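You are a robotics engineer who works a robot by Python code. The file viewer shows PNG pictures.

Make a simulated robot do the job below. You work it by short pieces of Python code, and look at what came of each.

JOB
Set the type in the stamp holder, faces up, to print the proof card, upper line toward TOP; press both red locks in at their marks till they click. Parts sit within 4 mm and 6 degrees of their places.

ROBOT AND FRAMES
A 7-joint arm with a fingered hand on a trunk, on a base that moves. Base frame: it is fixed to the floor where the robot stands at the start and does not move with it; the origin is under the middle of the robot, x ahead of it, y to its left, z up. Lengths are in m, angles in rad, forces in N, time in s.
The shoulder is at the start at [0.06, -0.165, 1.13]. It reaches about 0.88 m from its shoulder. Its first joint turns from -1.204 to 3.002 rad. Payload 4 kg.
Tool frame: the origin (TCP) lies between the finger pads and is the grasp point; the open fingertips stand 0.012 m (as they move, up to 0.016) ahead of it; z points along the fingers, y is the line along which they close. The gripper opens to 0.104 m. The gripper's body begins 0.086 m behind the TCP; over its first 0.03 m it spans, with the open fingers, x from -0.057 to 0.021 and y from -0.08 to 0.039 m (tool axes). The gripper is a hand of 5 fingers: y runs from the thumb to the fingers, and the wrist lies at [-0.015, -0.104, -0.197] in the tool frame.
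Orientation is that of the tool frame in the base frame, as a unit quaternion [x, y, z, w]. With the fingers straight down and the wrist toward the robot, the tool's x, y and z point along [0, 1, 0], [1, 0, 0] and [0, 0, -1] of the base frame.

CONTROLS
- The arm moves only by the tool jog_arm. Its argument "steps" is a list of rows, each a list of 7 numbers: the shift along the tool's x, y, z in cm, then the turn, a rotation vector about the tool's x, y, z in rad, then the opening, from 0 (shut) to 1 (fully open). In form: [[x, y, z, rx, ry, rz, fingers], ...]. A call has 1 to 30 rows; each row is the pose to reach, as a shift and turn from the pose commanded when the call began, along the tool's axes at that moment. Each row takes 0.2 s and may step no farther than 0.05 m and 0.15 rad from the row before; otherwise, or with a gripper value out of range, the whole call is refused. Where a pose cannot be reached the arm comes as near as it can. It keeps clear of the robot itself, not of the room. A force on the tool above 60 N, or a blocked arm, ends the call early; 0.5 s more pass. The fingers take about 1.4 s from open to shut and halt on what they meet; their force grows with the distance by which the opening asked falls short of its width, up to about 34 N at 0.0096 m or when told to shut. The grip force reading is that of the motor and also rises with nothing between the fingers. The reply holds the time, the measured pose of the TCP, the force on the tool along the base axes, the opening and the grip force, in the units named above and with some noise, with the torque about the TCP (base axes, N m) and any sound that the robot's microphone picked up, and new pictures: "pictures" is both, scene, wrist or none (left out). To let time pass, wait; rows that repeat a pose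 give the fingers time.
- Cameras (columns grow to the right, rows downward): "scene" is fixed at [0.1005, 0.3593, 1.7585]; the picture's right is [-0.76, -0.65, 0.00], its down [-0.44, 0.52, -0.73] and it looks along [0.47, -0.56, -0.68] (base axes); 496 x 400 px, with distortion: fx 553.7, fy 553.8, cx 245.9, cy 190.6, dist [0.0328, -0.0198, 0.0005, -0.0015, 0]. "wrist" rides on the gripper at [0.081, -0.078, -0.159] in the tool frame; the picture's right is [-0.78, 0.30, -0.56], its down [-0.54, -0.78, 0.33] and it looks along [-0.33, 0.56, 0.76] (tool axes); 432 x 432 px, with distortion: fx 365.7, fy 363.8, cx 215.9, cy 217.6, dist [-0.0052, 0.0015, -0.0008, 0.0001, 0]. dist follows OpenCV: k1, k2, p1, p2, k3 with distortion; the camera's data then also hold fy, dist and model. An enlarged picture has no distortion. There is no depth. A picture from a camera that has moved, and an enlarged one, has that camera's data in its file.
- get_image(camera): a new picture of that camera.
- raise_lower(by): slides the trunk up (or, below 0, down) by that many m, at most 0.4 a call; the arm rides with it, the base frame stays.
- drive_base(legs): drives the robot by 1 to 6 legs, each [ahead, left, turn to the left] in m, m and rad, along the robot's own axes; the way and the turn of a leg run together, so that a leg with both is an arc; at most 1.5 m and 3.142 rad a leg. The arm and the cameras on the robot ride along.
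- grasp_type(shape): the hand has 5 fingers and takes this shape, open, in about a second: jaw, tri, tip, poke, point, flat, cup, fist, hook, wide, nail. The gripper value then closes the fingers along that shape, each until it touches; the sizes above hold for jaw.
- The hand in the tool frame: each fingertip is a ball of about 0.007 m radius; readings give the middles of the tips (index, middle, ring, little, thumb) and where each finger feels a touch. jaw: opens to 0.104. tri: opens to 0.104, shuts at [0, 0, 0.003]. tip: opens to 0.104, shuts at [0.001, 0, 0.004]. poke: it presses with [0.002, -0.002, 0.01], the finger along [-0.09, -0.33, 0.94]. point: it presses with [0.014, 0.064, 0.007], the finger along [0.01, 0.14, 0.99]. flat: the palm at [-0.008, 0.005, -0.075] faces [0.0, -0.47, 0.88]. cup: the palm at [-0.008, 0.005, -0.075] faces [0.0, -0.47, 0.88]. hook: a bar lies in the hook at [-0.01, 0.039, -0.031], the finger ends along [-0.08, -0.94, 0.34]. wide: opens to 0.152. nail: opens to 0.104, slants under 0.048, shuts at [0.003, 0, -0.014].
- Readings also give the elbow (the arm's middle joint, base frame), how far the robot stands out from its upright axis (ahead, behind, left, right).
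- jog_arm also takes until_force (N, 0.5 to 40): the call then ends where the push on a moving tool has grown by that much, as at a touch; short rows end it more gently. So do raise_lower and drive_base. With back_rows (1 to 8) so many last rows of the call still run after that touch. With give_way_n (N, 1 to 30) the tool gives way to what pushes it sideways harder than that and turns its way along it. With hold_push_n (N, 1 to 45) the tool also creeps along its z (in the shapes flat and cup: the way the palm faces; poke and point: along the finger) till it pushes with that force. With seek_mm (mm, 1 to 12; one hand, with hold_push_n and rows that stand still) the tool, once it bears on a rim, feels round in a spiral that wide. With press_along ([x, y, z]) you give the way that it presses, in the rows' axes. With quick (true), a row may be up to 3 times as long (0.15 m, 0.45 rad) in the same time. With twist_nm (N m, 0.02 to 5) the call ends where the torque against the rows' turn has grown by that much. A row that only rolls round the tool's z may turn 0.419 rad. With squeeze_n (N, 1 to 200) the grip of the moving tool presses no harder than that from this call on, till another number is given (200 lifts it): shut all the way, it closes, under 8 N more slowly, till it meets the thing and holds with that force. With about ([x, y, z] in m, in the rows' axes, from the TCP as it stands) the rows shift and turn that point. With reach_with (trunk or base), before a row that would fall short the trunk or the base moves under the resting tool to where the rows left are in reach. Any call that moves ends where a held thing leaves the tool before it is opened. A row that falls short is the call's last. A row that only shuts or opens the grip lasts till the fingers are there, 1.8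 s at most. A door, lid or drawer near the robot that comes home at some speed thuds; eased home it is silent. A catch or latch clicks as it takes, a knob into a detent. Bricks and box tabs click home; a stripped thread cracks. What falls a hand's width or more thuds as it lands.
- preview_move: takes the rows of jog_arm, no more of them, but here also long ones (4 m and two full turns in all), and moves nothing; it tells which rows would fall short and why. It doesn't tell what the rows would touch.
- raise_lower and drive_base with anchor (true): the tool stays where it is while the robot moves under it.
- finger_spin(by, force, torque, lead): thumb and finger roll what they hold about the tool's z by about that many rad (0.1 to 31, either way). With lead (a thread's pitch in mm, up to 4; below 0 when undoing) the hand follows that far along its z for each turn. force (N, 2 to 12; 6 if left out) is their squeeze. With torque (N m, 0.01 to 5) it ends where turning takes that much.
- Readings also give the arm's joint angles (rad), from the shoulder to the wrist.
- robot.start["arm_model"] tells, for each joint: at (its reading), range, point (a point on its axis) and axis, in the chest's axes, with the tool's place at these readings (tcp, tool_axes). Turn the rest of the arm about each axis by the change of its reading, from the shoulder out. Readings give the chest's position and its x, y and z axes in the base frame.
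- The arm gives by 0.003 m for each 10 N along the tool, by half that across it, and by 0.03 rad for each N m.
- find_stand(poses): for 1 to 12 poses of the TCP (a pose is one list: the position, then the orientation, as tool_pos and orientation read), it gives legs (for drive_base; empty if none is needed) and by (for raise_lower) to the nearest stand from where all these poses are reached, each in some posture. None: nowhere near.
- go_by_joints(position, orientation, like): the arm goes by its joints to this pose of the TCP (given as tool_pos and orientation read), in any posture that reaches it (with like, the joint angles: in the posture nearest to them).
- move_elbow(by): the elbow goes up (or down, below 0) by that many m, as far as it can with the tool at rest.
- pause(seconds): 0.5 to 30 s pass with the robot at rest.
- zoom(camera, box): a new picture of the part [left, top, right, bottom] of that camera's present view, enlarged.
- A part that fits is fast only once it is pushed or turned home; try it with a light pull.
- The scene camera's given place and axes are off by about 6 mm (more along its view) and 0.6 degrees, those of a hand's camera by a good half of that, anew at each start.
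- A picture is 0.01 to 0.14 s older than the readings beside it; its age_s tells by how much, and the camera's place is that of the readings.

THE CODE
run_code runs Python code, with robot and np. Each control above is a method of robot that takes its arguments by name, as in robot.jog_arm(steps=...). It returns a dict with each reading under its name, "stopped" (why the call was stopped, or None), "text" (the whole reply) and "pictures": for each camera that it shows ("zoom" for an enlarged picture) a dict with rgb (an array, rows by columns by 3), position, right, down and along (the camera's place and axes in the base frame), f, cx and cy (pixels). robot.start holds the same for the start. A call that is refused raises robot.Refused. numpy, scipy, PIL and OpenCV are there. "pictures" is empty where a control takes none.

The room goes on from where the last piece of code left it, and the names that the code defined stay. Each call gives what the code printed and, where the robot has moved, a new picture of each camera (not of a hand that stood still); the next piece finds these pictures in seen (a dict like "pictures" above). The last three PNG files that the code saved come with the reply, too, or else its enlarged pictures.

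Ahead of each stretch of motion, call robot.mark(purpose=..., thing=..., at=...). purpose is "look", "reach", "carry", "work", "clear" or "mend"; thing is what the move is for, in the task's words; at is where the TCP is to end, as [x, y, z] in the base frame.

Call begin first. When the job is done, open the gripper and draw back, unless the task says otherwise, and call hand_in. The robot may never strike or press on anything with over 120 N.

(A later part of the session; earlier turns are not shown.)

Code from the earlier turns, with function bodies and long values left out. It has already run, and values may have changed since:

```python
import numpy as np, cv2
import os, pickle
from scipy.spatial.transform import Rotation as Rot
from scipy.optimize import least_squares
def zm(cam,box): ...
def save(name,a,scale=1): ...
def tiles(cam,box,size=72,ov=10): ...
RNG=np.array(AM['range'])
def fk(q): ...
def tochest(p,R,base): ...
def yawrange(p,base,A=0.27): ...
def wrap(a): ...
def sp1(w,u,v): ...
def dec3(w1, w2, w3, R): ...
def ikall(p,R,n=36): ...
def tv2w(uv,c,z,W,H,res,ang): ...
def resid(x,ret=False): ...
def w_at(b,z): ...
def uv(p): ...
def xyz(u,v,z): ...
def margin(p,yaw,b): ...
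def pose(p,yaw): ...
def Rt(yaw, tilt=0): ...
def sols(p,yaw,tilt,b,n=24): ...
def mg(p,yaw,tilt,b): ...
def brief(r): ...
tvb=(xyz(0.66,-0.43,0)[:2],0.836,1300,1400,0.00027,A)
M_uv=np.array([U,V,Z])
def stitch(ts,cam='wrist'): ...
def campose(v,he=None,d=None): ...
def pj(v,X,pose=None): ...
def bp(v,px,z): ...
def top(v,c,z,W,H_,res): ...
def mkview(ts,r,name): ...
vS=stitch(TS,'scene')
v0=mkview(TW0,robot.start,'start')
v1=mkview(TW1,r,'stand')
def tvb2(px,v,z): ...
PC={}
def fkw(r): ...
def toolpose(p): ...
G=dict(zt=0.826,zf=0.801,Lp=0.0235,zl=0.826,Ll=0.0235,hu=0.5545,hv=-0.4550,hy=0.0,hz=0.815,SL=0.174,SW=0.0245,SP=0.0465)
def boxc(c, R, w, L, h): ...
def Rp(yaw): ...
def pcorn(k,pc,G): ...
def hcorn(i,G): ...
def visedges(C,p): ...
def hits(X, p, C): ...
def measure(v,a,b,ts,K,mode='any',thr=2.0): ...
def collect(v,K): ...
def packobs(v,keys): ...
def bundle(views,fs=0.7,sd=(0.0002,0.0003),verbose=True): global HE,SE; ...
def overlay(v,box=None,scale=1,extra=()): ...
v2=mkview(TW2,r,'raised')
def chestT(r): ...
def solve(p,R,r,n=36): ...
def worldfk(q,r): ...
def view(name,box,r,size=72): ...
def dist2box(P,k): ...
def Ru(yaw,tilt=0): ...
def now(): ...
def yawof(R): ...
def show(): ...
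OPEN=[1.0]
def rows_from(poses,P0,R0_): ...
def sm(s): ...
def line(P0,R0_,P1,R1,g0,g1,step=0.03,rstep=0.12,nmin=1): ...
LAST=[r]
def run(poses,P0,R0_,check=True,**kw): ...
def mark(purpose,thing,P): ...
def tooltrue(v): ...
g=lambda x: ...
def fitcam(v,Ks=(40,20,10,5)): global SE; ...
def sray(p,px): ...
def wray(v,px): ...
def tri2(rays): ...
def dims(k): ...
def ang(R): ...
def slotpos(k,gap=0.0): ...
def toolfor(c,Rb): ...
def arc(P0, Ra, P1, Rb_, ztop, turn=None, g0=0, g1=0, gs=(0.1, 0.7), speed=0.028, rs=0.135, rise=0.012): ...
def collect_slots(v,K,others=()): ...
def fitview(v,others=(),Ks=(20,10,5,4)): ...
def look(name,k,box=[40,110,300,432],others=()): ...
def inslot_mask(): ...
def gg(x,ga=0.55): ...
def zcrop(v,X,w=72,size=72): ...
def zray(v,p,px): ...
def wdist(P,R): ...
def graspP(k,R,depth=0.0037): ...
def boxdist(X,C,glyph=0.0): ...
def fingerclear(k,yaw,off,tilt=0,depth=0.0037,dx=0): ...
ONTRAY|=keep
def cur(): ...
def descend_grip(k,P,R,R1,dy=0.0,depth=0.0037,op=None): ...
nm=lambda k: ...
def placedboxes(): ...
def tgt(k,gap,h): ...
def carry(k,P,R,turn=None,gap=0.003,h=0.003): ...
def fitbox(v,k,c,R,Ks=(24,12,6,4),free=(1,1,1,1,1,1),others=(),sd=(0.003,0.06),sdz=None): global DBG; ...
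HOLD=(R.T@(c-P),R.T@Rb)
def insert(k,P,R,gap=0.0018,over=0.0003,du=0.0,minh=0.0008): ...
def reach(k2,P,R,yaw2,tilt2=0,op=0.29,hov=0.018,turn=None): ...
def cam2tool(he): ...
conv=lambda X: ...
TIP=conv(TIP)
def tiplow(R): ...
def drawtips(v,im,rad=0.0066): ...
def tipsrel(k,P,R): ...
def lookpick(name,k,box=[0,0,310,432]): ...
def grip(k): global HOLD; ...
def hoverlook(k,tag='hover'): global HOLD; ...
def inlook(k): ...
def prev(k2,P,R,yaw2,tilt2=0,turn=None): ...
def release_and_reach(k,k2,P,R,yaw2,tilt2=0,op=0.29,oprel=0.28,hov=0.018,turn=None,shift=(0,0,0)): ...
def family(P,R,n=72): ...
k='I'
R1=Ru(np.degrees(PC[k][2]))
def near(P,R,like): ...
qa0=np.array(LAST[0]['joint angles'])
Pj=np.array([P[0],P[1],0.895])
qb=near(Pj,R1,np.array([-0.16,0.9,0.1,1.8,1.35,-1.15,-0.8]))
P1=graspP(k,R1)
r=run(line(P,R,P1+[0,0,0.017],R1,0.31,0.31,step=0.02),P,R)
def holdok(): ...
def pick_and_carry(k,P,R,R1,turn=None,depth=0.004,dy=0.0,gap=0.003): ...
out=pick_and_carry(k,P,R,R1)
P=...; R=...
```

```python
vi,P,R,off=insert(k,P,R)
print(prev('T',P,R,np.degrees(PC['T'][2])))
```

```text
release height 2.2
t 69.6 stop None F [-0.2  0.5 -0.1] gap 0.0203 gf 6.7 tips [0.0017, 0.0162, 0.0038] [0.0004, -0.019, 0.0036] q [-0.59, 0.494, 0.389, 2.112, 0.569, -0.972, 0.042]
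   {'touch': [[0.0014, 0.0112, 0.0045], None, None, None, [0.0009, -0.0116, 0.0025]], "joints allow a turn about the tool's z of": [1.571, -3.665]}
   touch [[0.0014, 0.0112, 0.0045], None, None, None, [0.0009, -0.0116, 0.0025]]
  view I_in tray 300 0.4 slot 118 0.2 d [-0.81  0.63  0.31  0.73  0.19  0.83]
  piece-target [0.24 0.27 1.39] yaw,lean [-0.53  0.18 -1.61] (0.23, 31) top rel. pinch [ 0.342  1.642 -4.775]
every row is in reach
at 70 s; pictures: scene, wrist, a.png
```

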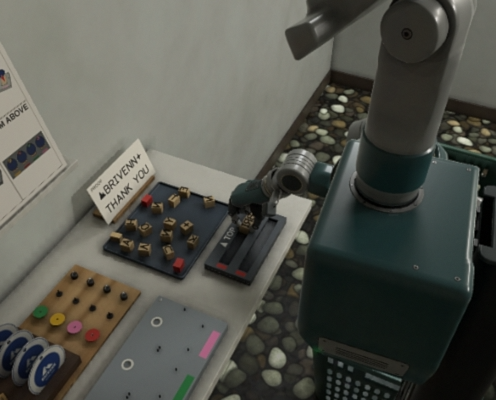

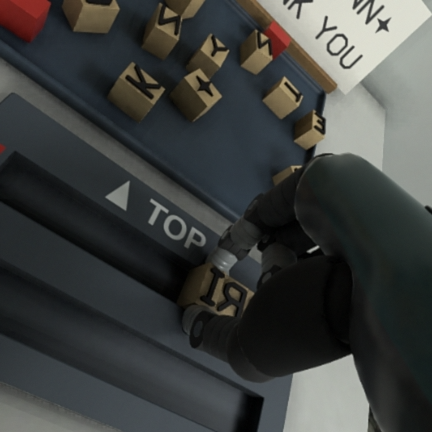

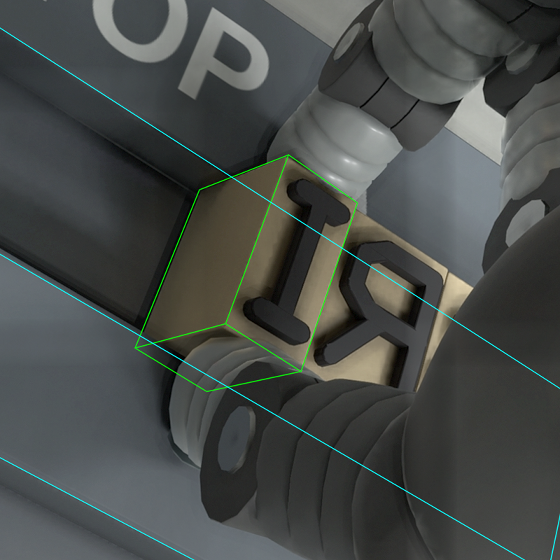

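```python
def emul(q,poses,Wt=np.ones(7),k0=0.0,qref=None,sub=4):
    c,C=chestT(LAST[0]); q=np.array(q,float); Pp,Rp_,_=worldfk(q,LAST[0]); out=[]
    for P1,R1,_g in poses:
        for Pq,Rq,_ in line(Pp,Rp_,P1,R1,0,0,nmin=sub):
            p=C.T@(xyz(*Pq)-c); Rr=C.T@M_uv.T@Rq
            for it in range(6):
                P_,Q,ps,axs=fk(q); e=np.r_[p-P_,0.3*Rot.from_matrix(Rr@Q.T).as_rotvec()]
                J=np.vstack([np.cross(axs,P_-ps).T,0.3*axs.T]); w=1/Wt.copy()
                for _i in range(3):
                    Jp=(J*w).T@np.linalg.inv((J*w)@J.T+1e-5*np.eye(6)); dq=Jp@e
                    if k0 and it==0: dq+=(np.eye(7)-Jp@J)@(k0*(qref-q))
                    bad=((q+dq<RNG[:,0])|(q+dq>RNG[:,1]))&(w>0)
                    if not bad.any(): break
                    w[bad]=0
                q=np.clip(q+dq,RNG[:,0],RNG[:,1])
        Pp,Rp_=P1,R1; out.append(q.copy())
    return out
cases=[([-0.031,0.878,-0.11,1.627,1.033,-0.857,-0.276],[-0.707,0.726,0.435,2.03,0.733,-0.838,0.145]),
([-0.693,0.728,0.412,2.004,0.724,-0.831,0.14],[0.696,0.756,-0.393,0.721,1.595,-1.422,-2.311]),
([0.709,0.724,-0.393,0.648,1.588,-1.405,-2.368],[-0.52,0.407,0.248,2.192,-0.028,-1.136,0.079]),
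([-0.517,0.401,0.246,2.152,-0.038,-1.087,0.082],[0.733,0.927,-0.937,1.204,1.503,-1.878,-2.564]),
([0.721,0.902,-0.944,1.173,1.487,-1.852,-2.58],[-0.941,1.906,-0.239,2.142,2.772,0.707,-0.85]),
([-0.159,0.845,0.035,1.698,1.309,-1.058,-0.855],[-0.579,0.485,0.4,2.15,0.545,-1.028,0.086])]
for qa,qb in cases:
    Pa,Ra,_=worldfk(np.array(qa),LAST[0]); Pb,Rb_,_=worldfk(np.array(qb),LAST[0]); ps=arc(Pa,Ra,Pb,Rb_,0.86)
    print(np.array(qb),emul(qa,ps)[-1])
save('a.png',np.zeros((8,8,3),np.uint8))
```

```text
[-0.707  0.726  0.435  2.03   0.733 -0.838  0.145] [-0.709  0.73   0.434  2.03   0.733 -0.835  0.149]
[ 0.696  0.756 -0.393  0.721  1.595 -1.422 -2.311] [ 0.696  0.757 -0.396  0.721  1.597 -1.421 -2.311]
[-0.52   0.407  0.248  2.192 -0.028 -1.136  0.079] [-0.507  0.362  0.27   2.192 -0.027 -1.135  0.025]
[ 0.733  0.927 -0.937  1.204  1.503 -1.878 -2.564] [ 0.642  0.877 -0.75   1.204  1.387 -1.958 -2.575]
[-0.941  1.906 -0.239  2.142  2.772  0.707 -0.85 ] [-0.885  1.839 -0.251  2.142  2.819  0.682 -0.957]
[-0.579  0.485  0.4    2.15   0.545 -1.028  0.086] [-0.576  0.478  0.403  2.15   0.545 -1.032  0.078]
at 70 s; pictures: a.png
```

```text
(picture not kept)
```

```python
def plan_sim(seq,q,verbose=True,dz=0):
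    P_,R_,_=worldfk(np.array(q),LAST[0]); q=np.array(q,float)
    for k,yaw,tilt,pyaw in seq:
        R1=Ru(yaw,tilt); P1=graspP(k,R1)-[0,0,dz]; Q1=emul(q,arc(P_,R_,P1,R1,0.86-dz,turn=None if abs(yaw-YW[0])<170 else yaw-YW[0]),sub=2); q=Q1[-1]; P_,R_,ps=worldfk(q,LAST[0]); e1=np.linalg.norm(P_-P1); el1=ps[3]; qa=q
        R2=Ru(pyaw,tilt); P2=slotpos(k)[0]-[0,0,dz]; Q2=emul(q,arc(P1,R1,P2,R2,0.86-dz,turn=pyaw-yaw),sub=2); q=Q2[-1]; P_,R_,ps=worldfk(q,LAST[0]); e2=np.linalg.norm(P_-P2); YW[0]=pyaw
        Q=np.array(Q1+Q2); m=np.minimum(Q-RNG[:,0],RNG[:,1]-Q).min(0)
        if verbose: print(k,'pick',qa.round(2),'el',el1.round(2),'| put',q.round(2),'el',ps[3].round(2),'err',round(e1*1000),round(e2*1000),'minmarg j',m.argmin()+1,m.min().round(2))
    return q
yw=lambda k:float(np.degrees(PC[k][2]))
SEQ=[('T',yw('T'),0,0),('H',yw('H'),0,0),('A',yw('A'),0,0),('V',yw('V')+180,0,180),('E',yw('E'),0,0),('N2',yw('N2'),0,0),('N1',yw('N1'),0,0),('st',yw('st'),0,0),('L1',yw('L1'),20,0),('N3',yw('N3'),0,0),('K',yw('K'),0,0),('sp',yw('sp'),0,0),('Y',yw('Y'),0,0),('O',yw('O'),0,0),('U',yw('U'),0,0),('L2',yw('L2'),0,0)]
YW=[0]; q=plan_sim(SEQ,LAST[0]['joint angles'])
save('a.png',np.zeros((8,8,3),np.uint8))
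```

```text
T pick [ 0.48  0.08  0.26  1.26 -0.7  -1.65  1.4 ] el [ 0.44 -0.33  0.99] | put [-0.73  0.48  0.57  2.06  0.79 -0.91 -0.14] el [ 0.09 -0.5   1.05] err 0 0 minmarg j 6 0.28
H pick [ 0.36  0.52 -0.18  1.37  0.73 -1.05 -0.29] el [ 0.4  -0.47  1.01] | put [-0.75  0.49  0.52  2.1   0.73 -0.89 -0.06] el [ 0.09 -0.5   1.05] err 0 0 minmarg j 4 0.35
A pick [ 0.25  0.37 -0.17  1.59  0.32 -1.14  0.14] el [ 0.37 -0.43  0.98] | put [-0.75  0.5   0.47  2.14  0.66 -0.89  0.01] el [ 0.09 -0.5   1.05] err 0 0 minmarg j 4 0.3
V pick [ 0.14  0.5  -0.19  1.71  0.54 -1.1  -0.02] el [ 0.34 -0.47  0.99] | put [ 0.39  0.96 -0.68  1.57  1.3  -1.96 -2.64] el [ 0.38 -0.58  1.1 ] err 0 0 minmarg j 6 0.0
E pick [ 0.13  0.86 -0.14  1.42  0.94 -0.85 -0.12] el [ 0.33 -0.57  1.06] | put [-0.63  0.71  0.2   2.14  0.44 -0.9   0.42] el [ 0.15 -0.55  1.06] err 0 0 minmarg j 6 0.0
N2 pick [-0.02  1.07 -0.19  1.44  1.6  -0.85 -0.91] el [ 0.31 -0.61  1.11] | put [-0.62  0.79  0.1   2.17  0.36 -0.89  0.58] el [ 0.16 -0.57  1.08] err 0 0 minmarg j 4 0.29
N1 pick [ 0.09  0.82 -0.33  1.75  0.68 -0.91  0.19] el [ 0.33 -0.56  1.04] | put [-0.59  0.81  0.03  2.19  0.3  -0.92  0.65] el [ 0.17 -0.57  1.07] err 0 0 minmarg j 4 0.26
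st pick [ 0.3   0.98 -0.49  1.42  1.65 -1.1  -1.26] el [ 0.36 -0.58  1.1 ] | put [-0.54  0.88 -0.09  2.21  0.22 -0.94  0.81] el [ 0.19 -0.59  1.08] err 0 0 minmarg j 4 0.24
L1 pick [ 0.69  0.77 -0.6   0.83  1.7  -1.18 -1.99] el [ 0.46 -0.53  1.1 ] | put [-0.34  0.69 -0.35  2.24 -0.2  -1.34  0.69] el [ 0.21 -0.53  1.02] err 0 0 minmarg j 4 0.21
N3 pick [ 0.32  0.83 -0.37  1.38  1.02 -0.86 -0.24] el [ 0.38 -0.55  1.06] | put [-0.89  0.78  0.32  2.17  0.47 -0.73  0.47] el [ 0.11 -0.58  1.12] err 0 0 minmarg j 4 0.21
K pick [ 0.13  0.08 -0.04  1.75 -0.6  -1.91  1.51] el [ 0.33 -0.34  0.95] | put [-0.87  0.78  0.27  2.2   0.41 -0.76  0.53] el [ 0.12 -0.57  1.11] err 0 0 minmarg j 6 0.03
sp pick [ 0.41  0.54 -0.43  1.45  0.45 -1.02  0.32] el [ 0.41 -0.47  1.02] | put [-0.85  0.81  0.21  2.23  0.33 -0.78  0.62] el [ 0.12 -0.58  1.11] err 0 0 minmarg j 4 0.22
Y pick [ 0.08  0.79 -0.28  1.73  0.5  -0.98  0.48] el [ 0.32 -0.55  1.04] | put [-0.83  0.83  0.15  2.25  0.26 -0.81  0.7 ] el [ 0.13 -0.58  1.11] err 0 0 minmarg j 4 0.2
O pick [ 0.58  0.78 -0.63  1.19  1.52 -1.1  -1.14] el [ 0.43 -0.53  1.08] | put [-0.8   1.   -0.    2.28  0.11 -0.83  0.99] el [ 0.17 -0.61  1.14] err 0 0 minmarg j 4 0.18
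U pick [ 0.76  0.66 -0.89  1.12  1.53 -1.75 -2.12] el [ 0.48 -0.49  1.09] | put [-0.72  1.01 -0.11  2.3   0.05 -0.88  1.06] el [ 0.18 -0.61  1.13] err 0 0 minmarg j 4 0.15
L2 pick [ 0.46  0.92 -0.78  1.57  1.63 -1.17 -1.34] el [ 0.4  -0.57  1.09] | put [-0.61  1.09 -0.28  2.31 -0.02 -0.94  1.19] el [ 0.21 -0.62  1.13] err 0 0 minmarg j 4 0.13
at 70 s; pictures: a.png
```

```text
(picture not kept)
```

```python
out=release_and_reach('I','T',P,R,yw('T'),op=0.30,oprel=0.27)
if out: va,P,R,R1=out
save('b.png',g(zm('scene',[215,195,280,247])['rgb']))
```

```text
t 71.5 stop None F [0.3 0.6 1. ] gap 0.0286 gf 0.1 tips [-0.0006, 0.0213, 0.0042] [-0.0001, -0.022, 0.003] q [-0.59, 0.494, 0.389, 2.114, 0.567, -0.974, 0.042]
   {'mean force': [-0.25, -0.12, -0.28], "joints allow a turn about the tool's z of": [1.571, -3.665]}
t 75.8 stop None F [ 0.2  0.3 -0.7] gap 0.0313 gf 0.0 tips [0.0001, 0.0216, 0.004] [0.0007, -0.0235, 0.0034] q [0.466, 0.143, 0.162, 1.333, -0.606, -1.756, 1.414]
   {"joints allow a turn about the tool's z of": [1.396, -3.84]}
  view T_above tray 113 0.6 slot 0  d [-0.43  0.45  0.87  0.01  7.9  -0.5 ]
   piece moved [-0.05 -0.02] 0.01 (0.57, 75)
   tips in piece frame [-1.8 21.7 15.7] [ -2.3 -23.4  16.2] yaw err 0.03
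at 76 s; pictures: scene, wrist, a.png, b.png
```

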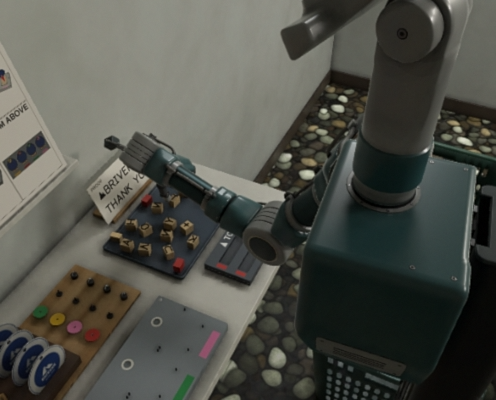

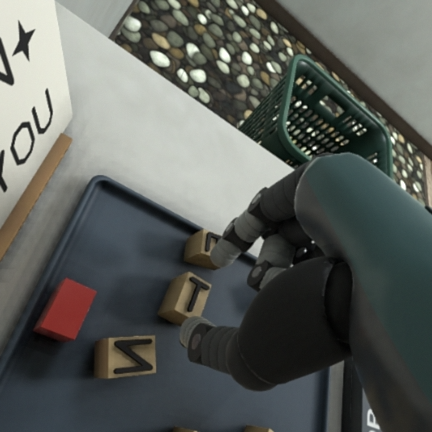

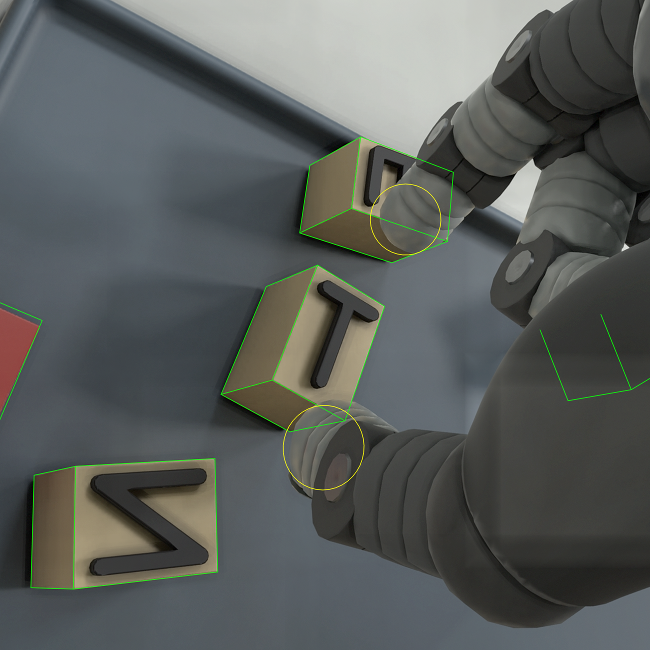

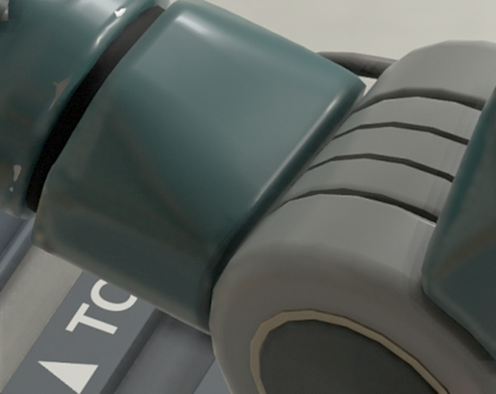

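```python
def refit_piece(v,k,upd=True):
    c0=np.array([*PC[k][:2],G['zl'] if k[0]=='L' else G['zt']])
    c,Rb,q=fitbox(v,k,c0,Rp(PC[k][2]),Ks=(24,12,6),free=(1,1,0,0,0,1),others=[pcorn(j,PC[j],G) for j in ONTRAY if j!=k])
    dyaw=wrap(np.radians(ang(Rb)[0])-PC[k][2]); print(k,'moved',((c-c0)*1000)[:2].round(2),round(np.degrees(dyaw),2),q)
    if upd: PC[k][:2]=c[:2]; PC[k][2]+=dyaw
va['tray']=set(ONTRAY)-{'L1'}; va['d']=np.zeros(6); fitview(va,placedboxes())
for j in ('L1','T','E','N3'): refit_piece(va,j,j=='L1')
P,R=tooltrue(va); tipsrel('T',P,R)
for o in (0.0065,0.007,0.008,0.009): print(o,fingerclear('T',yw('T'),(o,o)),[fingerclear('T',yw('T'),(o,o),dx=dx)[0] for dx in (-0.003,0.003)])
print({j:(PC[j]*[1000,1000,57.3,1000]).round(1) for j in ('T','E','N3')})
save('a.png',g(overlay(va,(0,900,1800,2592),0.45)))
```

```text
view T_above tray 97 0.54 slot 0  d [-0.36  0.46  0.9  -0.06  9.02 -0.6 ]
L1 moved [0.31 0.66] -1.78 (0.42, 44)
T moved [-0.03 -0.02] 0.01 (0.57, 76)
E moved [-0.04 -0.12] 0.23 (0.34, 45)
N3 moved [0.05 0.02] 0.02 (0.6, 77)
   tips in piece frame [-1.8 21.7 15.7] [ -2.4 -23.4  16.2] yaw err 0.03
0.0065 [(-3.1, 'E'), (5.8, 'N3')] [(-2.5, 'E'), (-3.6, 'E')]
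0.007 [(-3.4, 'E'), (5.6, 'N3')] [(-2.9, 'E'), (-4.0, 'E')]
0.008 [(-4.2, 'E'), (5.2, 'N3')] [(-3.6, 'E'), (-4.8, 'E')]
0.009 [(-5.0, 'E'), (4.7, 'N3')] [(-4.4, 'E'), (-5.5, 'E')]
{'T': array([ 758.5, -492.7,  -95.3,   16.5]), 'E': array([ 751.4, -529.1,    8.9,   15.8]), 'N3': array([ 781.7, -452.7,   21.7,   17.7])}
at 76 s; pictures: a.png
```

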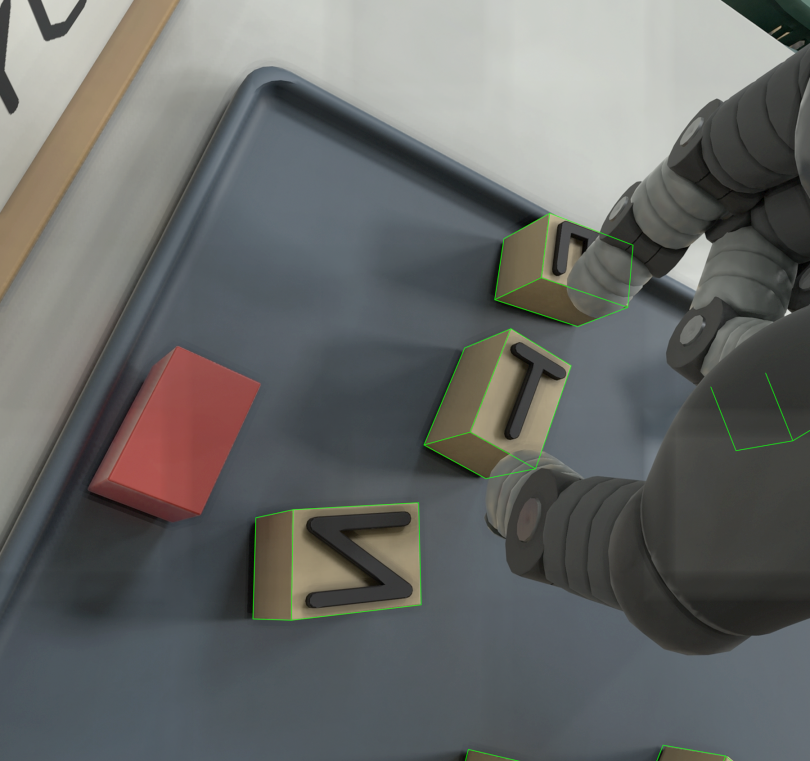

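```python
k='T'; R1=Ru(yw('T')+90); P1=graspP(k,R1,0.004)
mark('reach',nm(k),P1)
ps=line(P,R,P1+[0,0,0.018],R1,0.30,0.25,rstep=0.135)
r=run(ps,P,R)
va,P,R=lookpick('T_above2',k)
save('a.png',g(drawtips(va,overlay(va))[1100:2400,500:1800]),0.5)
save('b.png',g(zm('scene',[215,195,280,247])['rgb']))
```

```text
t 78.7 stop None F [ 0.2 -1.   0.8] gap 0.0242 gf 0.0 tips [0.0009, 0.0178, 0.0038] [-0.0003, -0.018, 0.0017] q [0.103, 0.606, 0.063, 1.609, 0.49, -1.093, 0.171]
   {"joints allow a turn about the tool's z of": [2.967, -2.269]}
  view T_above2 tray 203 0.36 slot 0  d [ 0.02  0.41  0.28 -0.44  1.35  0.39]
   piece moved [ 0.02 -0.07] 0.0 (0.46, 74)
   tips in piece frame [-17.6   0.9  13. ] [18.3  2.  14.7] yaw err 89.95
at 79 s; pictures: scene, wrist, a.png, b.png
```

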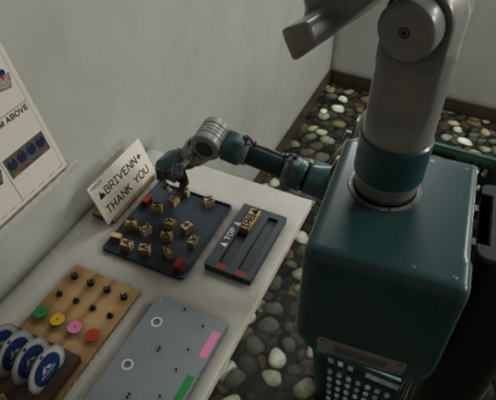

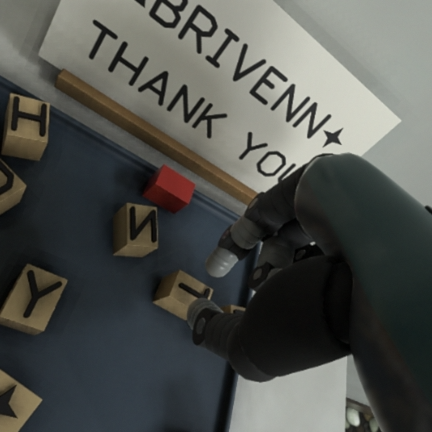

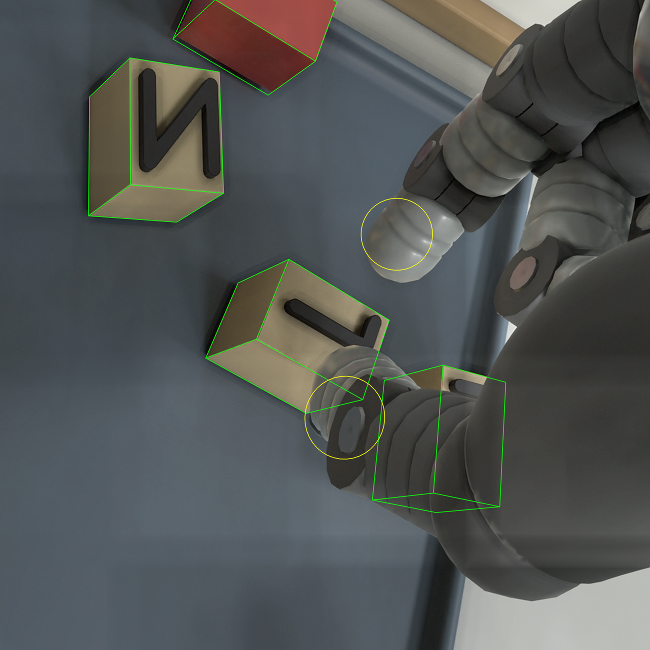

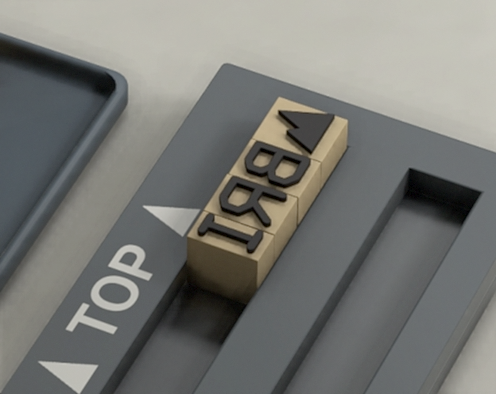

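```python
def holdok():
    t=LAST[0].get('touch'); d=(HOLD[0]-TIP)*1000
    ok=bool(t and t[0] and t[4]) and 0.010<LAST[0]['finger_gap']<0.026 and abs(d[0])<3 and -6.5<d[2]<-2.0
    if not ok: print('HOLD doubtful',d,t)
    return ok
OPEN[0]=0.30
out=pick_and_carry(k,P,R,R1)
if out: vh,P,R=out
```

```text
t 79.9 stop None F [0.3 0.6 0.3] gap 0.0294 gf 0.0 tips [0.0002, 0.0218, 0.0044] [-0.0006, -0.0233, 0.003] q [0.108, 0.588, 0.045, 1.564, 0.483, -1.061, 0.164]
   {"joints allow a turn about the tool's z of": [2.793, -2.094]}
grip gap 0.0097 6.5 F [-0.1, 0.03, 0.02] tips [-0.0008, 0.0129, 0.005] [0.0, -0.0135, 0.0027] touch [[0.0, 0.0079, 0.0044], None, None, None, [0.0001, -0.009, 0.0027]]
  view T_held tray 164 0.36 slot 0  d [-0.13 -0.42 -0.08 -1.77  0.39 -0.2 ]
  piece [ 758.923 -492.992  825.51 ] [-94.16   2.03   0.02] (0.48, 46) was [ 758.466 -492.65 ] -95.3 top rel. pinch [-1.955  1.456 -4.911]
HOLD doubtful [-1.955  1.456 -4.911] [[0.0, 0.0079, 0.0044], None, None, None, [0.0001, -0.009, 0.0027]]
at 81 s; pictures: scene, wrist, g.png
```

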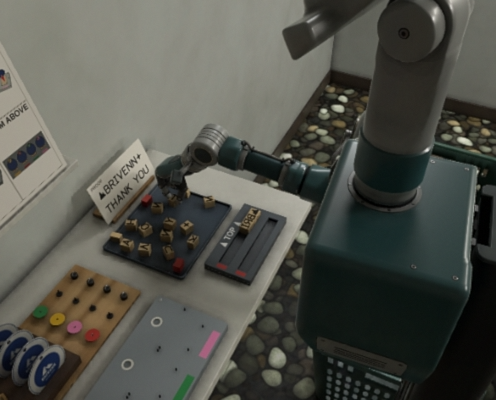

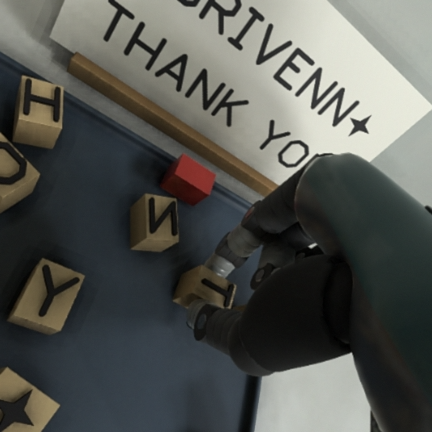

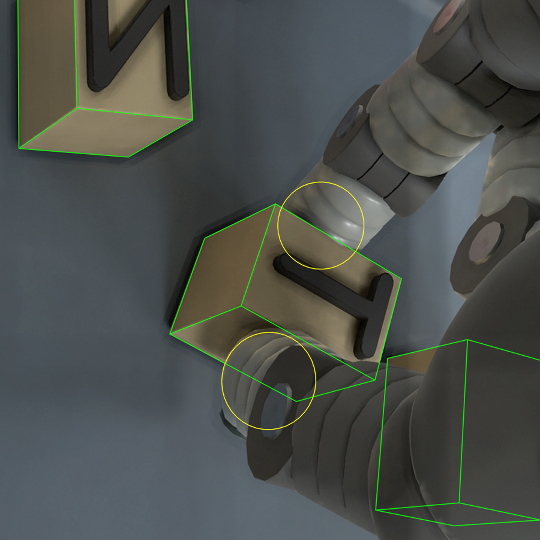

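```python
out=carry(k,P,R,gap=0.0025)
if out: vh,P,R=out
```

```text
t 85.4 stop None F [-0.  -1.6 10.1] gap 0.0096 gf 6.8 tips [-0.0008, 0.0129, 0.005] [0.0007, -0.0139, 0.0025] q [-0.468, 0.939, 0.314, 1.6, 1.677, -1.466, -1.726]
   {'touch': [[0.001, 0.008, 0.0035], None, None, None, [0.0026, -0.0134, 0.0082]], "joints allow a turn about the tool's z of": [6.283, -1.92]}
  view T_hover tray 0  slot 86 0.07 d [ 0.64 -2.09  0.22 -1.13 -0.08 -0.14]
  piece-target [-0.63  0.68  1.4 ] yaw,lean [-1.6  -0.35  1.26] (0.15, 44) top rel. pinch [-1.48   1.369 -4.907]
at 85 s; pictures: scene, wrist, a.png
```

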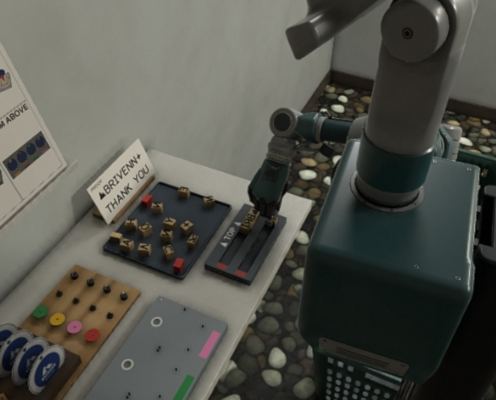

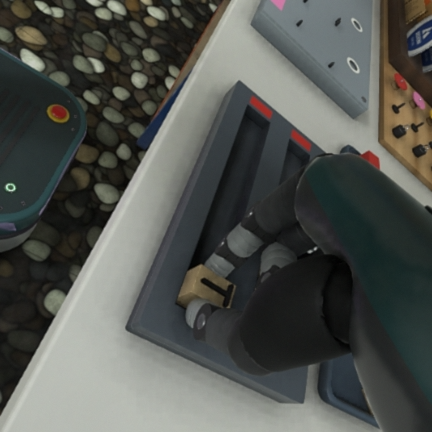

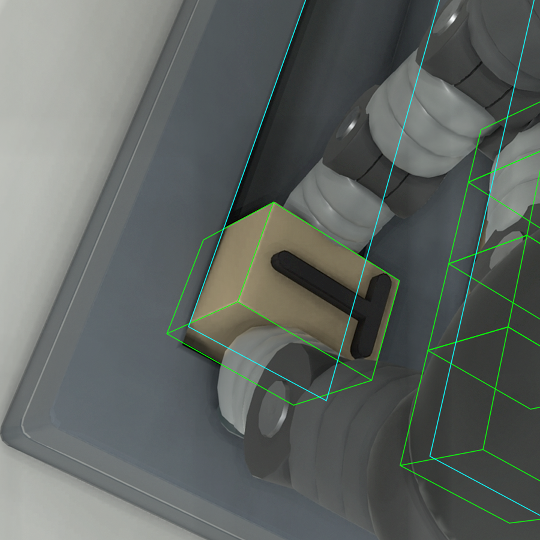

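```python
mark('mend',nm(k),P+[0,0,0.001])
r=run([(P+[0,0,0.004],R,0),(P+[0,0,0.008],R,0)],P,R)
vi,P,R,off=inlook(k); print(LAST[0]['touch'])
save('b.png',g(zm('scene',[225,195,290,247])['rgb']))
```

```text
t 86.3 stop None F [ 0.  -0.7 -0.7] gap 0.0095 gf 6.9 tips [-0.0008, 0.0129, 0.005] [-0.0003, -0.0144, 0.0031] q [-0.483, 0.956, 0.318, 1.614, 1.696, -1.456, -1.716]
   {'touch': [[0.0007, 0.0079, 0.003], None, None, None, [0.0002, -0.0085, 0.0028]], "joints allow a turn about the tool's z of": [6.283, -1.92]}
  view T_in tray 0  slot 104 0.11 d [ 1.12 -1.75  0.28 -3.63 -2.06 -1.95]
  piece-target [0.13 1.82 5.03] yaw,lean [-0.31  1.47  1.24] (0.35, 48) top rel. pinch [-1.952  1.411 -4.901]
[[0.0007, 0.0079, 0.003], None, None, None, [0.0002, -0.0085, 0.0028]]
at 86 s; pictures: scene, wrist, a.png, b.png
```

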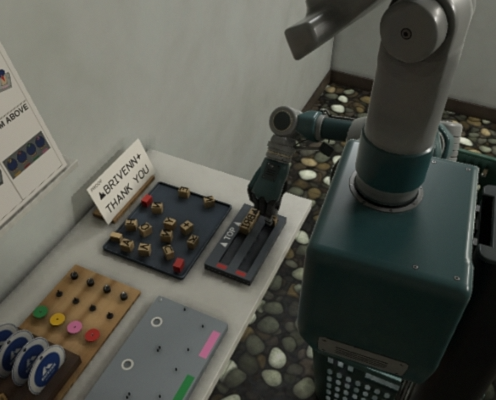

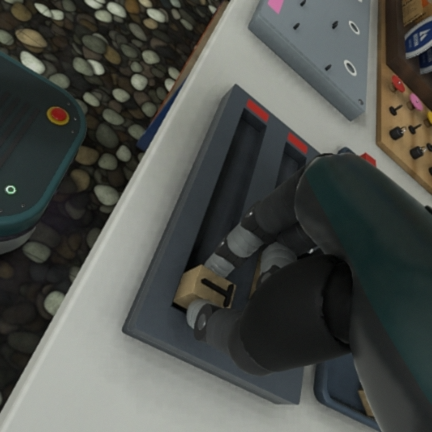

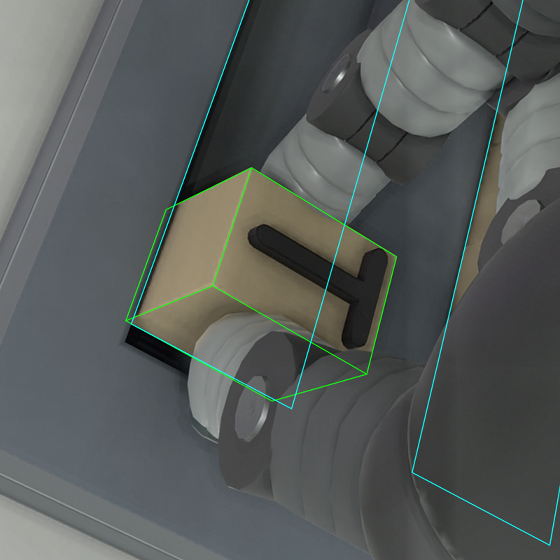

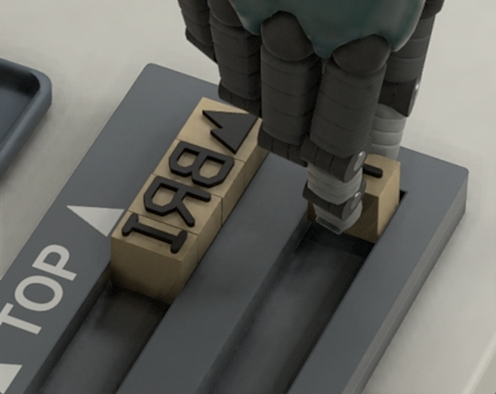

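```python
def sceneview():
    v=stitch(tiles('scene',[195,190,300,290],size=67),'scene'); v['name']='scene'; v['tray']=set(); return v
def holder_shift(v):
    x=np.zeros(3); G0=dict(G)
    for K in (8,4):
        G.update(hu=G0['hu']+x[0],hv=G0['hv']+x[1],hy=G0['hy']+x[2]); obs=collect_slots(v,K,placedboxes()); G.update(G0)
        def f(y):
            g_=dict(G0,hu=G0['hu']+y[0],hv=G0['hv']+y[1],hy=G0['hy']+y[2]); Cs=[hcorn(0,g_),hcorn(1,g_)]
            return np.array([(pj(v,Cs[s][i]+t*(Cs[s][j]-Cs[s][i]))[0]-m)@n for s,i,j,t,m,n in obs])
        x=least_squares(f,x,loss='cauchy',f_scale=0.5,x_scale=0.001).x
    return x*1000
vs=sceneview(); print(holder_shift(vs),holder_shift(vS))
save('a.png',gg(overlay(vi,(750,400,1900,2150),0.55),0.6))
save('b.png',g(overlay(vs,(1200,1200,1780,1720),1.3)))
```

```text
[0.212 0.158 1.467] [-0.017  0.058 -0.341]
at 86 s; pictures: a.png, b.png
```

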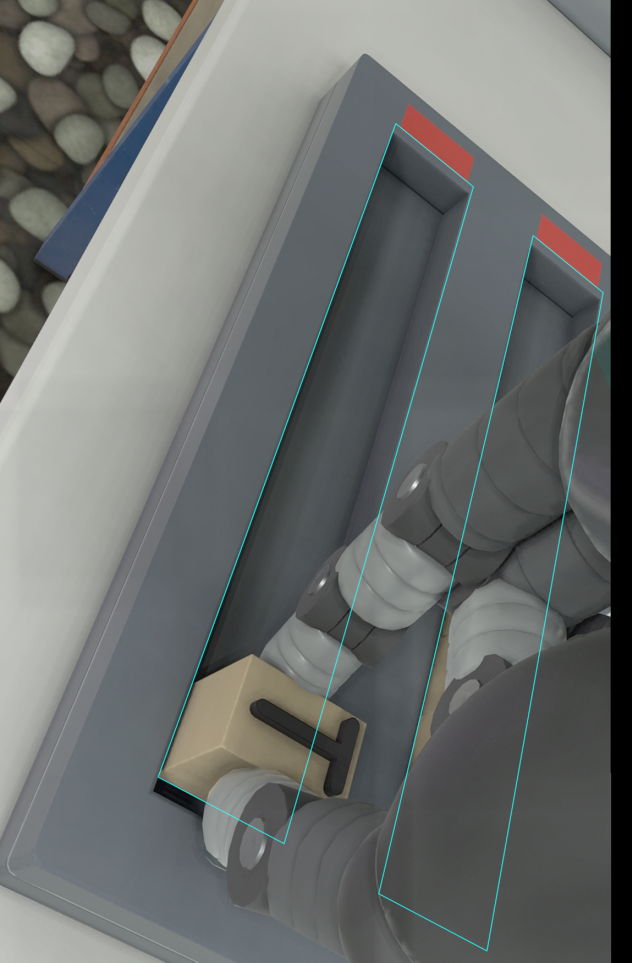

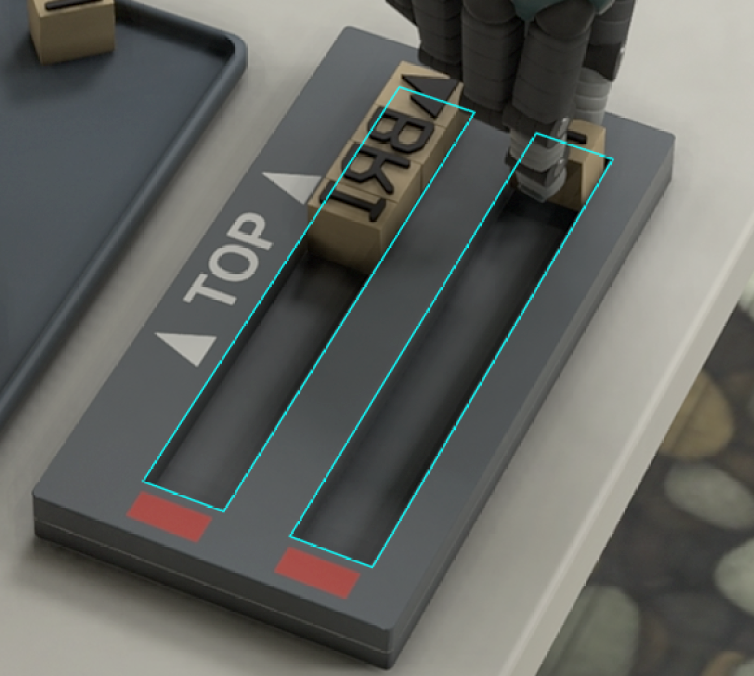

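```python
def tv_to_world(px,v,z):
    X=uv(tv2w(px,*tvb)); q=pj(v,X,(v['p'],v['R']))[0]; return bp(v,q,z)
polys=[[(356,1077),(391,1077),(391,1157),(356,1157)],[(357,1241),(392,1241),(392,1320),(357,1320)],[(585,992),(608,1052),(562,1052)],[(839,990),(862,1051),(816,1051)]]
MARKS=[np.array([tv_to_world(a,v0,G['hz']) for a in pl]) for pl in polys]
for im_,pl in enumerate(MARKS):
    for K in (8,4):
        o=[]
        for v in (v0,v1,v2):
            for i in range(len(pl)):
                j=(i+1)%len(pl)
                for t,m,n in measure(v,pl[i],pl[j],np.linspace(0.2,0.8,6),K,'any',4): o.append((v,i,j,t,m,n))
        x0=pl[:,:2].ravel().copy()
        def f(x):
            Q=np.c_[x.reshape(-1,2),np.full(len(pl),G['hz'])]
            return np.r_[[(pj(v,Q[i]+t*(Q[j]-Q[i]))[0]-m)@n for v,i,j,t,m,n in o],(x-x0)/0.002]
        s=least_squares(f,x0,loss='cauchy',x_scale=0.001); pl[:,:2]=s.x.reshape(-1,2)
    print(pl[:,:2].ravel()*1000,np.median(np.abs(s.fun)))
def fitview(v,others=(),Ks=(24,12,5,4)):
    keys=list(PC)+[0,1]; Cs=np.array([pcorn(k,PC[k],G) for k in PC]+[hcorn(0,G),hcorn(1,G)]); v['slots']=()
    def marks(K):
        X=[];M=[];N=[]; p,_=campose(v)
        for im_,pl in enumerate(MARKS):
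            for i in range(len(pl)):
                j=(i+1)%len(pl); ts=np.linspace(0.2,0.8,6); Xs=pl[i]+ts[:,None]*(pl[j]-pl[i]); ok=np.ones(6,bool)
                for C2 in others: ok&=~hits(Xs,p,C2)
                for t,m,n in measure(v,pl[i],pl[j],ts[ok],K,'any',3):
                    a,b=[v['img'][int(round(m[1]+s*5*n[1])),int(round(m[0]+s*5*n[0]))].astype(float) for s in (1,-1)]
                    good=max(a[0]-a[2],b[0]-b[2])>40 if im_<2 else max(a.min(),b.min())>1.5*min(a.min(),b.min())
                    if good: X.append(pl[i]+t*(pl[j]-pl[i]));M.append(m);N.append(n)
        return np.array(X).reshape(-1,3),np.array(M).reshape(-1,2),np.array(N).reshape(-1,2)
    for n_,K in enumerate(Ks):
        collect(v,K); Xm,Mm,Nm=marks(K)
        if n_>0 or len(v['obs'])+len(Xm)<12: v['obs']=v['obs']+collect_slots(v,K,others)
        if v['obs']:
            ki,i,j,t,m,n=packobs(v,keys); X=Cs[ki,i]+t[:,None]*(Cs[ki,j]-Cs[ki,i])
        else: ki=np.zeros(0,int); X=np.zeros((0,3)); m=n=np.zeros((0,2))
        X=np.vstack([X,Xm]); m=np.vstack([m,Mm]); n=np.vstack([n,Nm]); ki=np.r_[ki,np.full(len(Xm),99)]; fs=max(0.7,K/6)
        def f(x):
            e=((pj(v,X,campose(v,None,x))-m)*n).sum(1)/fs
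            return np.r_[np.sign(e)*np.sqrt(np.log1p(e*e))*0.6,x/np.repeat([0.001,0.002],3)]
        v['d']=least_squares(f,v['d'],x_scale=0.001).x
    e=np.abs(((pj(v,X)-m)*n).sum(1)); o=[]
    for nm_,sl in (('tray',ki<len(PC)),('slot',(ki>=len(PC))&(ki<99)),('marks',ki==99)):
        if sl.any(): o.append(f'{nm_} {sl.sum()} {np.median(e[sl]):.2f}')
    print('  view',v['name'],*o,'d',(v['d']*1000).round(2))
vi['d']=np.zeros(6); P,R=tooltrue(vi); fitview(vi,[boxc(P+R@HOLD[0],R@HOLD[1],*dims(k))]+placedboxes()); P,R=tooltrue(vi)
c,Rb,q=fitbox(vi,k,P+R@HOLD[0],R@HOLD[1],Ks=(16,8,6),sd=(0.002,0.04),sdz=0.0001,others=inslot_mask()); ct,Rg=tgt(k,0,0); print((c-ct)*1000,ang(Rb)-ang(Rg),q)
save('a.png',gg(overlay(vi,(750,400,1900,2150),0.4),0.6))
```

```text
[ 570.156 -354.551  570.199 -364.251  548.003 -364.375  547.949 -354.655] 0.043869364067942195
[ 524.11  -354.788  524.247 -364.491  502.141 -364.608  502.127 -354.923] 0.006877546633699769
[ 594.401 -418.628  577.155 -425.184  577.081 -412.381] 0.06450424160134832
[ 594.765 -490.146  577.57  -496.715  577.418 -483.732] 0.1004298942972558
  view T_in slot 128 1.20 marks 48 0.18 d [ 1.04  0.64  0.17  0.7  -1.75 -3.55]
[0.053 4.221 4.922] [-0.39  1.48  0.99] (0.35, 48)
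at 86 s; pictures: a.png
```

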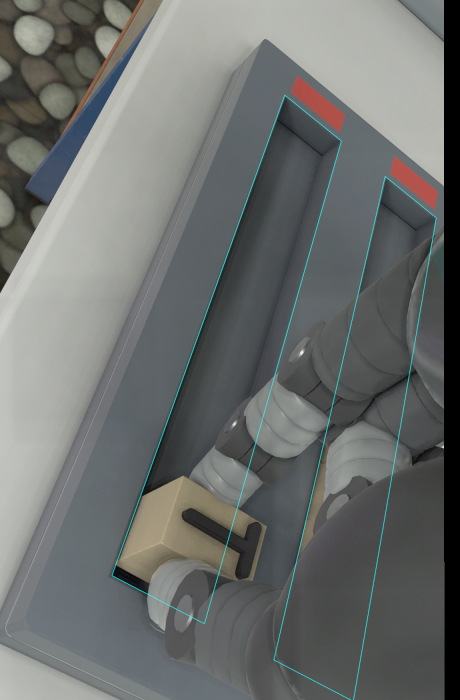

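```python
def run(poses,P0,R0_,check=True,**kw):
    Pn,Rn=now()
    if np.linalg.norm(Pn-P0)>0.0045 or Rot.from_matrix(Rn.T@R0_).magnitude()>0.03: raise RuntimeError(f'stale start pose {Pn} {P0}')
    rows=rows_from(poses,P0,R0_)
    if check:
        t=robot.preview_move(steps=rows)['text']
        if not t.startswith('every row'): print('PREVIEW:',t); return None
    r=robot.jog_arm(steps=rows,**kw); OPEN[0]=rows[-1][6]; LAST[0]=r
    print('t',r['time'],'stop',r['stopped'],'F',uv(np.array(r['wrist_force'])).round(1),'gap',r['finger_gap'],'gf',r['gripper_force'],'tips',r['fingertips'][0],r['fingertips'][4],'q',np.round(r['joint angles'],2),'touch',[t for t in r.get('touch',[]) if t] )
    for key in r:
        if 'sound' in key or 'hear' in key: print('   ',key,r[key])
    return r
mark('carry',nm(k),P+[0,-0.0044,-0.0026])
r=run([(P+[0,-0.002,-0.0018],R,0),(P+[0,-0.0045,-0.0026],R,0)],P,R,until_force=3)
vi,P,R,off=inlook(k)
```

```text
t 87.2 stop None F [ 0.1  0.1 -0.8] gap 0.0095 gf 6.9 tips [-0.0008, 0.0129, 0.005] [-0.0003, -0.0144, 0.0031] q [-0.48  0.96  0.32  1.6   1.7  -1.46 -1.73] touch [[0.0002, 0.0082, 0.0044], [0.0005, -0.0078, 0.0034]]
  view T_in slot 103 0.28 marks 42 0.27 d [-0.32  0.19  0.41 -0.58  0.32 -0.68]
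  piece-target [-0.6   0.17  3.2 ] yaw,lean [0.19 1.18 0.41] (0.26, 46) top rel. pinch [-1.962  1.415 -4.901]
at 87 s; pictures: scene, wrist, a.png
```

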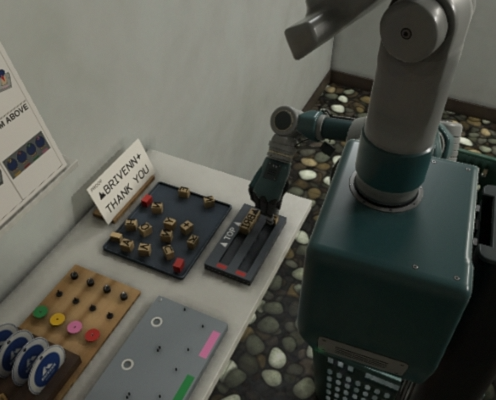

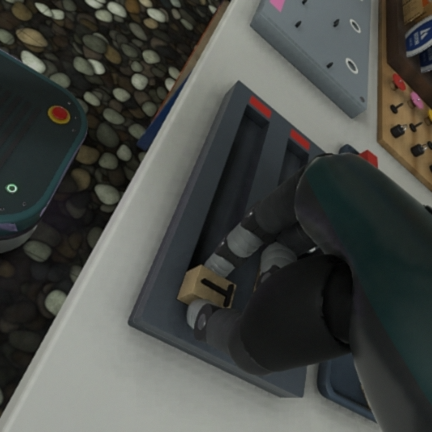

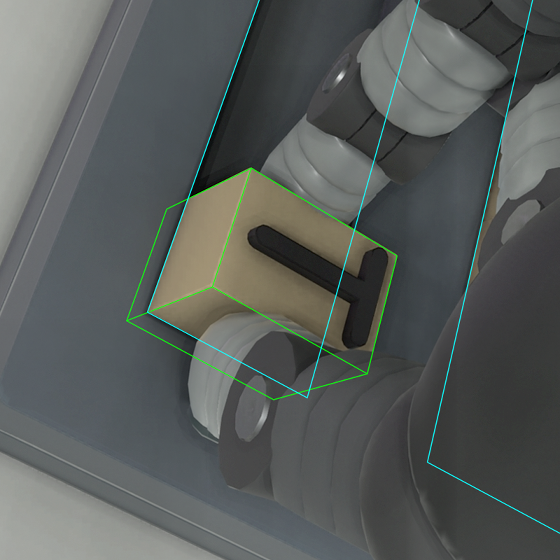

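```python
keep=set(ONTRAY)
for j in ['H','A','V','E','N2','N1','st','L1','N3','K','sp','Y','O','U','L2']:
    y=yw(j)+(180 if j=='V' else 0)
    print(j,round(y),[fingerclear(j,y,(0.008,0.008),20 if j=='L1' else 0,dx=dx) for dx in ((-0.003,0,0.003) if j in('H','A','U') else (0,))]); ONTRAY.discard(j)
ONTRAY|=keep
out=release_and_reach('T','H',P,R,yw('H'),op=0.28,oprel=0.22,shift=(0.0003,0,-0.0006))
if out: va,P,R,R1=out
save('b.png',g(zm('scene',[215,195,290,255])['rgb']))
```

```text
H 23 [[(26.6, 'sp'), (2.4, 'O')], [(23.7, 'sp'), (0.5, 'O')], [(20.8, 'sp'), (-1.5, 'O')]]
A 8 [[(-2.4, 'sp'), (-2.0, 'V')], [(0.5, 'sp'), (-1.5, 'V')], [(3.5, 'sp'), (-1.0, 'V')]]
V 20 [[(30.3, 'sp'), (6.6, 'U')]]
E 9 [[(49.3, 'L1'), (21.9, 'N2')]]
N2 42 [[(58.6, 'st'), (94.3, 'st')]]
N1 17 [[(9.8, 'O'), (14.4, 'st')]]
st 73 [[(16.1, 'Y'), (30.7, 'Y')]]
L1 88 [[(18.1, 'N3'), (25.6, 'N3')]]
N3 22 [[(50.6, 'O'), (29.7, 'Y')]]
K -91 [[(56.5, 'Y'), (21.2, 'U')]]
sp 7 [[(60.2, 'O'), (28.5, 'O')]]
Y 0 [[(23.2, 'O'), (50.3, 'O')]]
O 68 [[(70.5, 'U'), (73.0, 'U')]]
U 143 [[(4.2, 'L2'), (43.8, 'L2')], [(2.5, 'L2'), (43.2, 'L2')], [(0.7, 'L2'), (42.8, 'L2')]]
L2 96 [[(99, ''), (99, '')]]
t 88.7 stop None F [-0.3 -0.3 -0.5] gap 0.0255 gf 0.1 tips [0.0006, 0.0188, 0.0038] [0.0002, -0.0198, 0.0025] q [-0.48  0.96  0.32  1.6   1.7  -1.46 -1.73] touch []
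t 92.3 stop None F [ 0.4 -0.  -0.4] gap 0.027 gf 0.0 tips [0.0001, 0.0214, 0.0035] [0.0003, -0.0224, 0.0028] q [ 0.38  0.59 -0.24  1.44  0.76 -1.06 -0.22] touch []
  view H_above tray 158 0.42 d [-0.73 -0.86 -0.15 -1.    1.46 -0.15]
   piece moved [0.04 0.02] 0.12 (0.3, 66)
   tips in piece frame [ 1.8 24.7 14.6] [  1.6 -19.1  15.4] yaw err -0.02
at 92 s; pictures: scene, wrist, a.png, b.png
```

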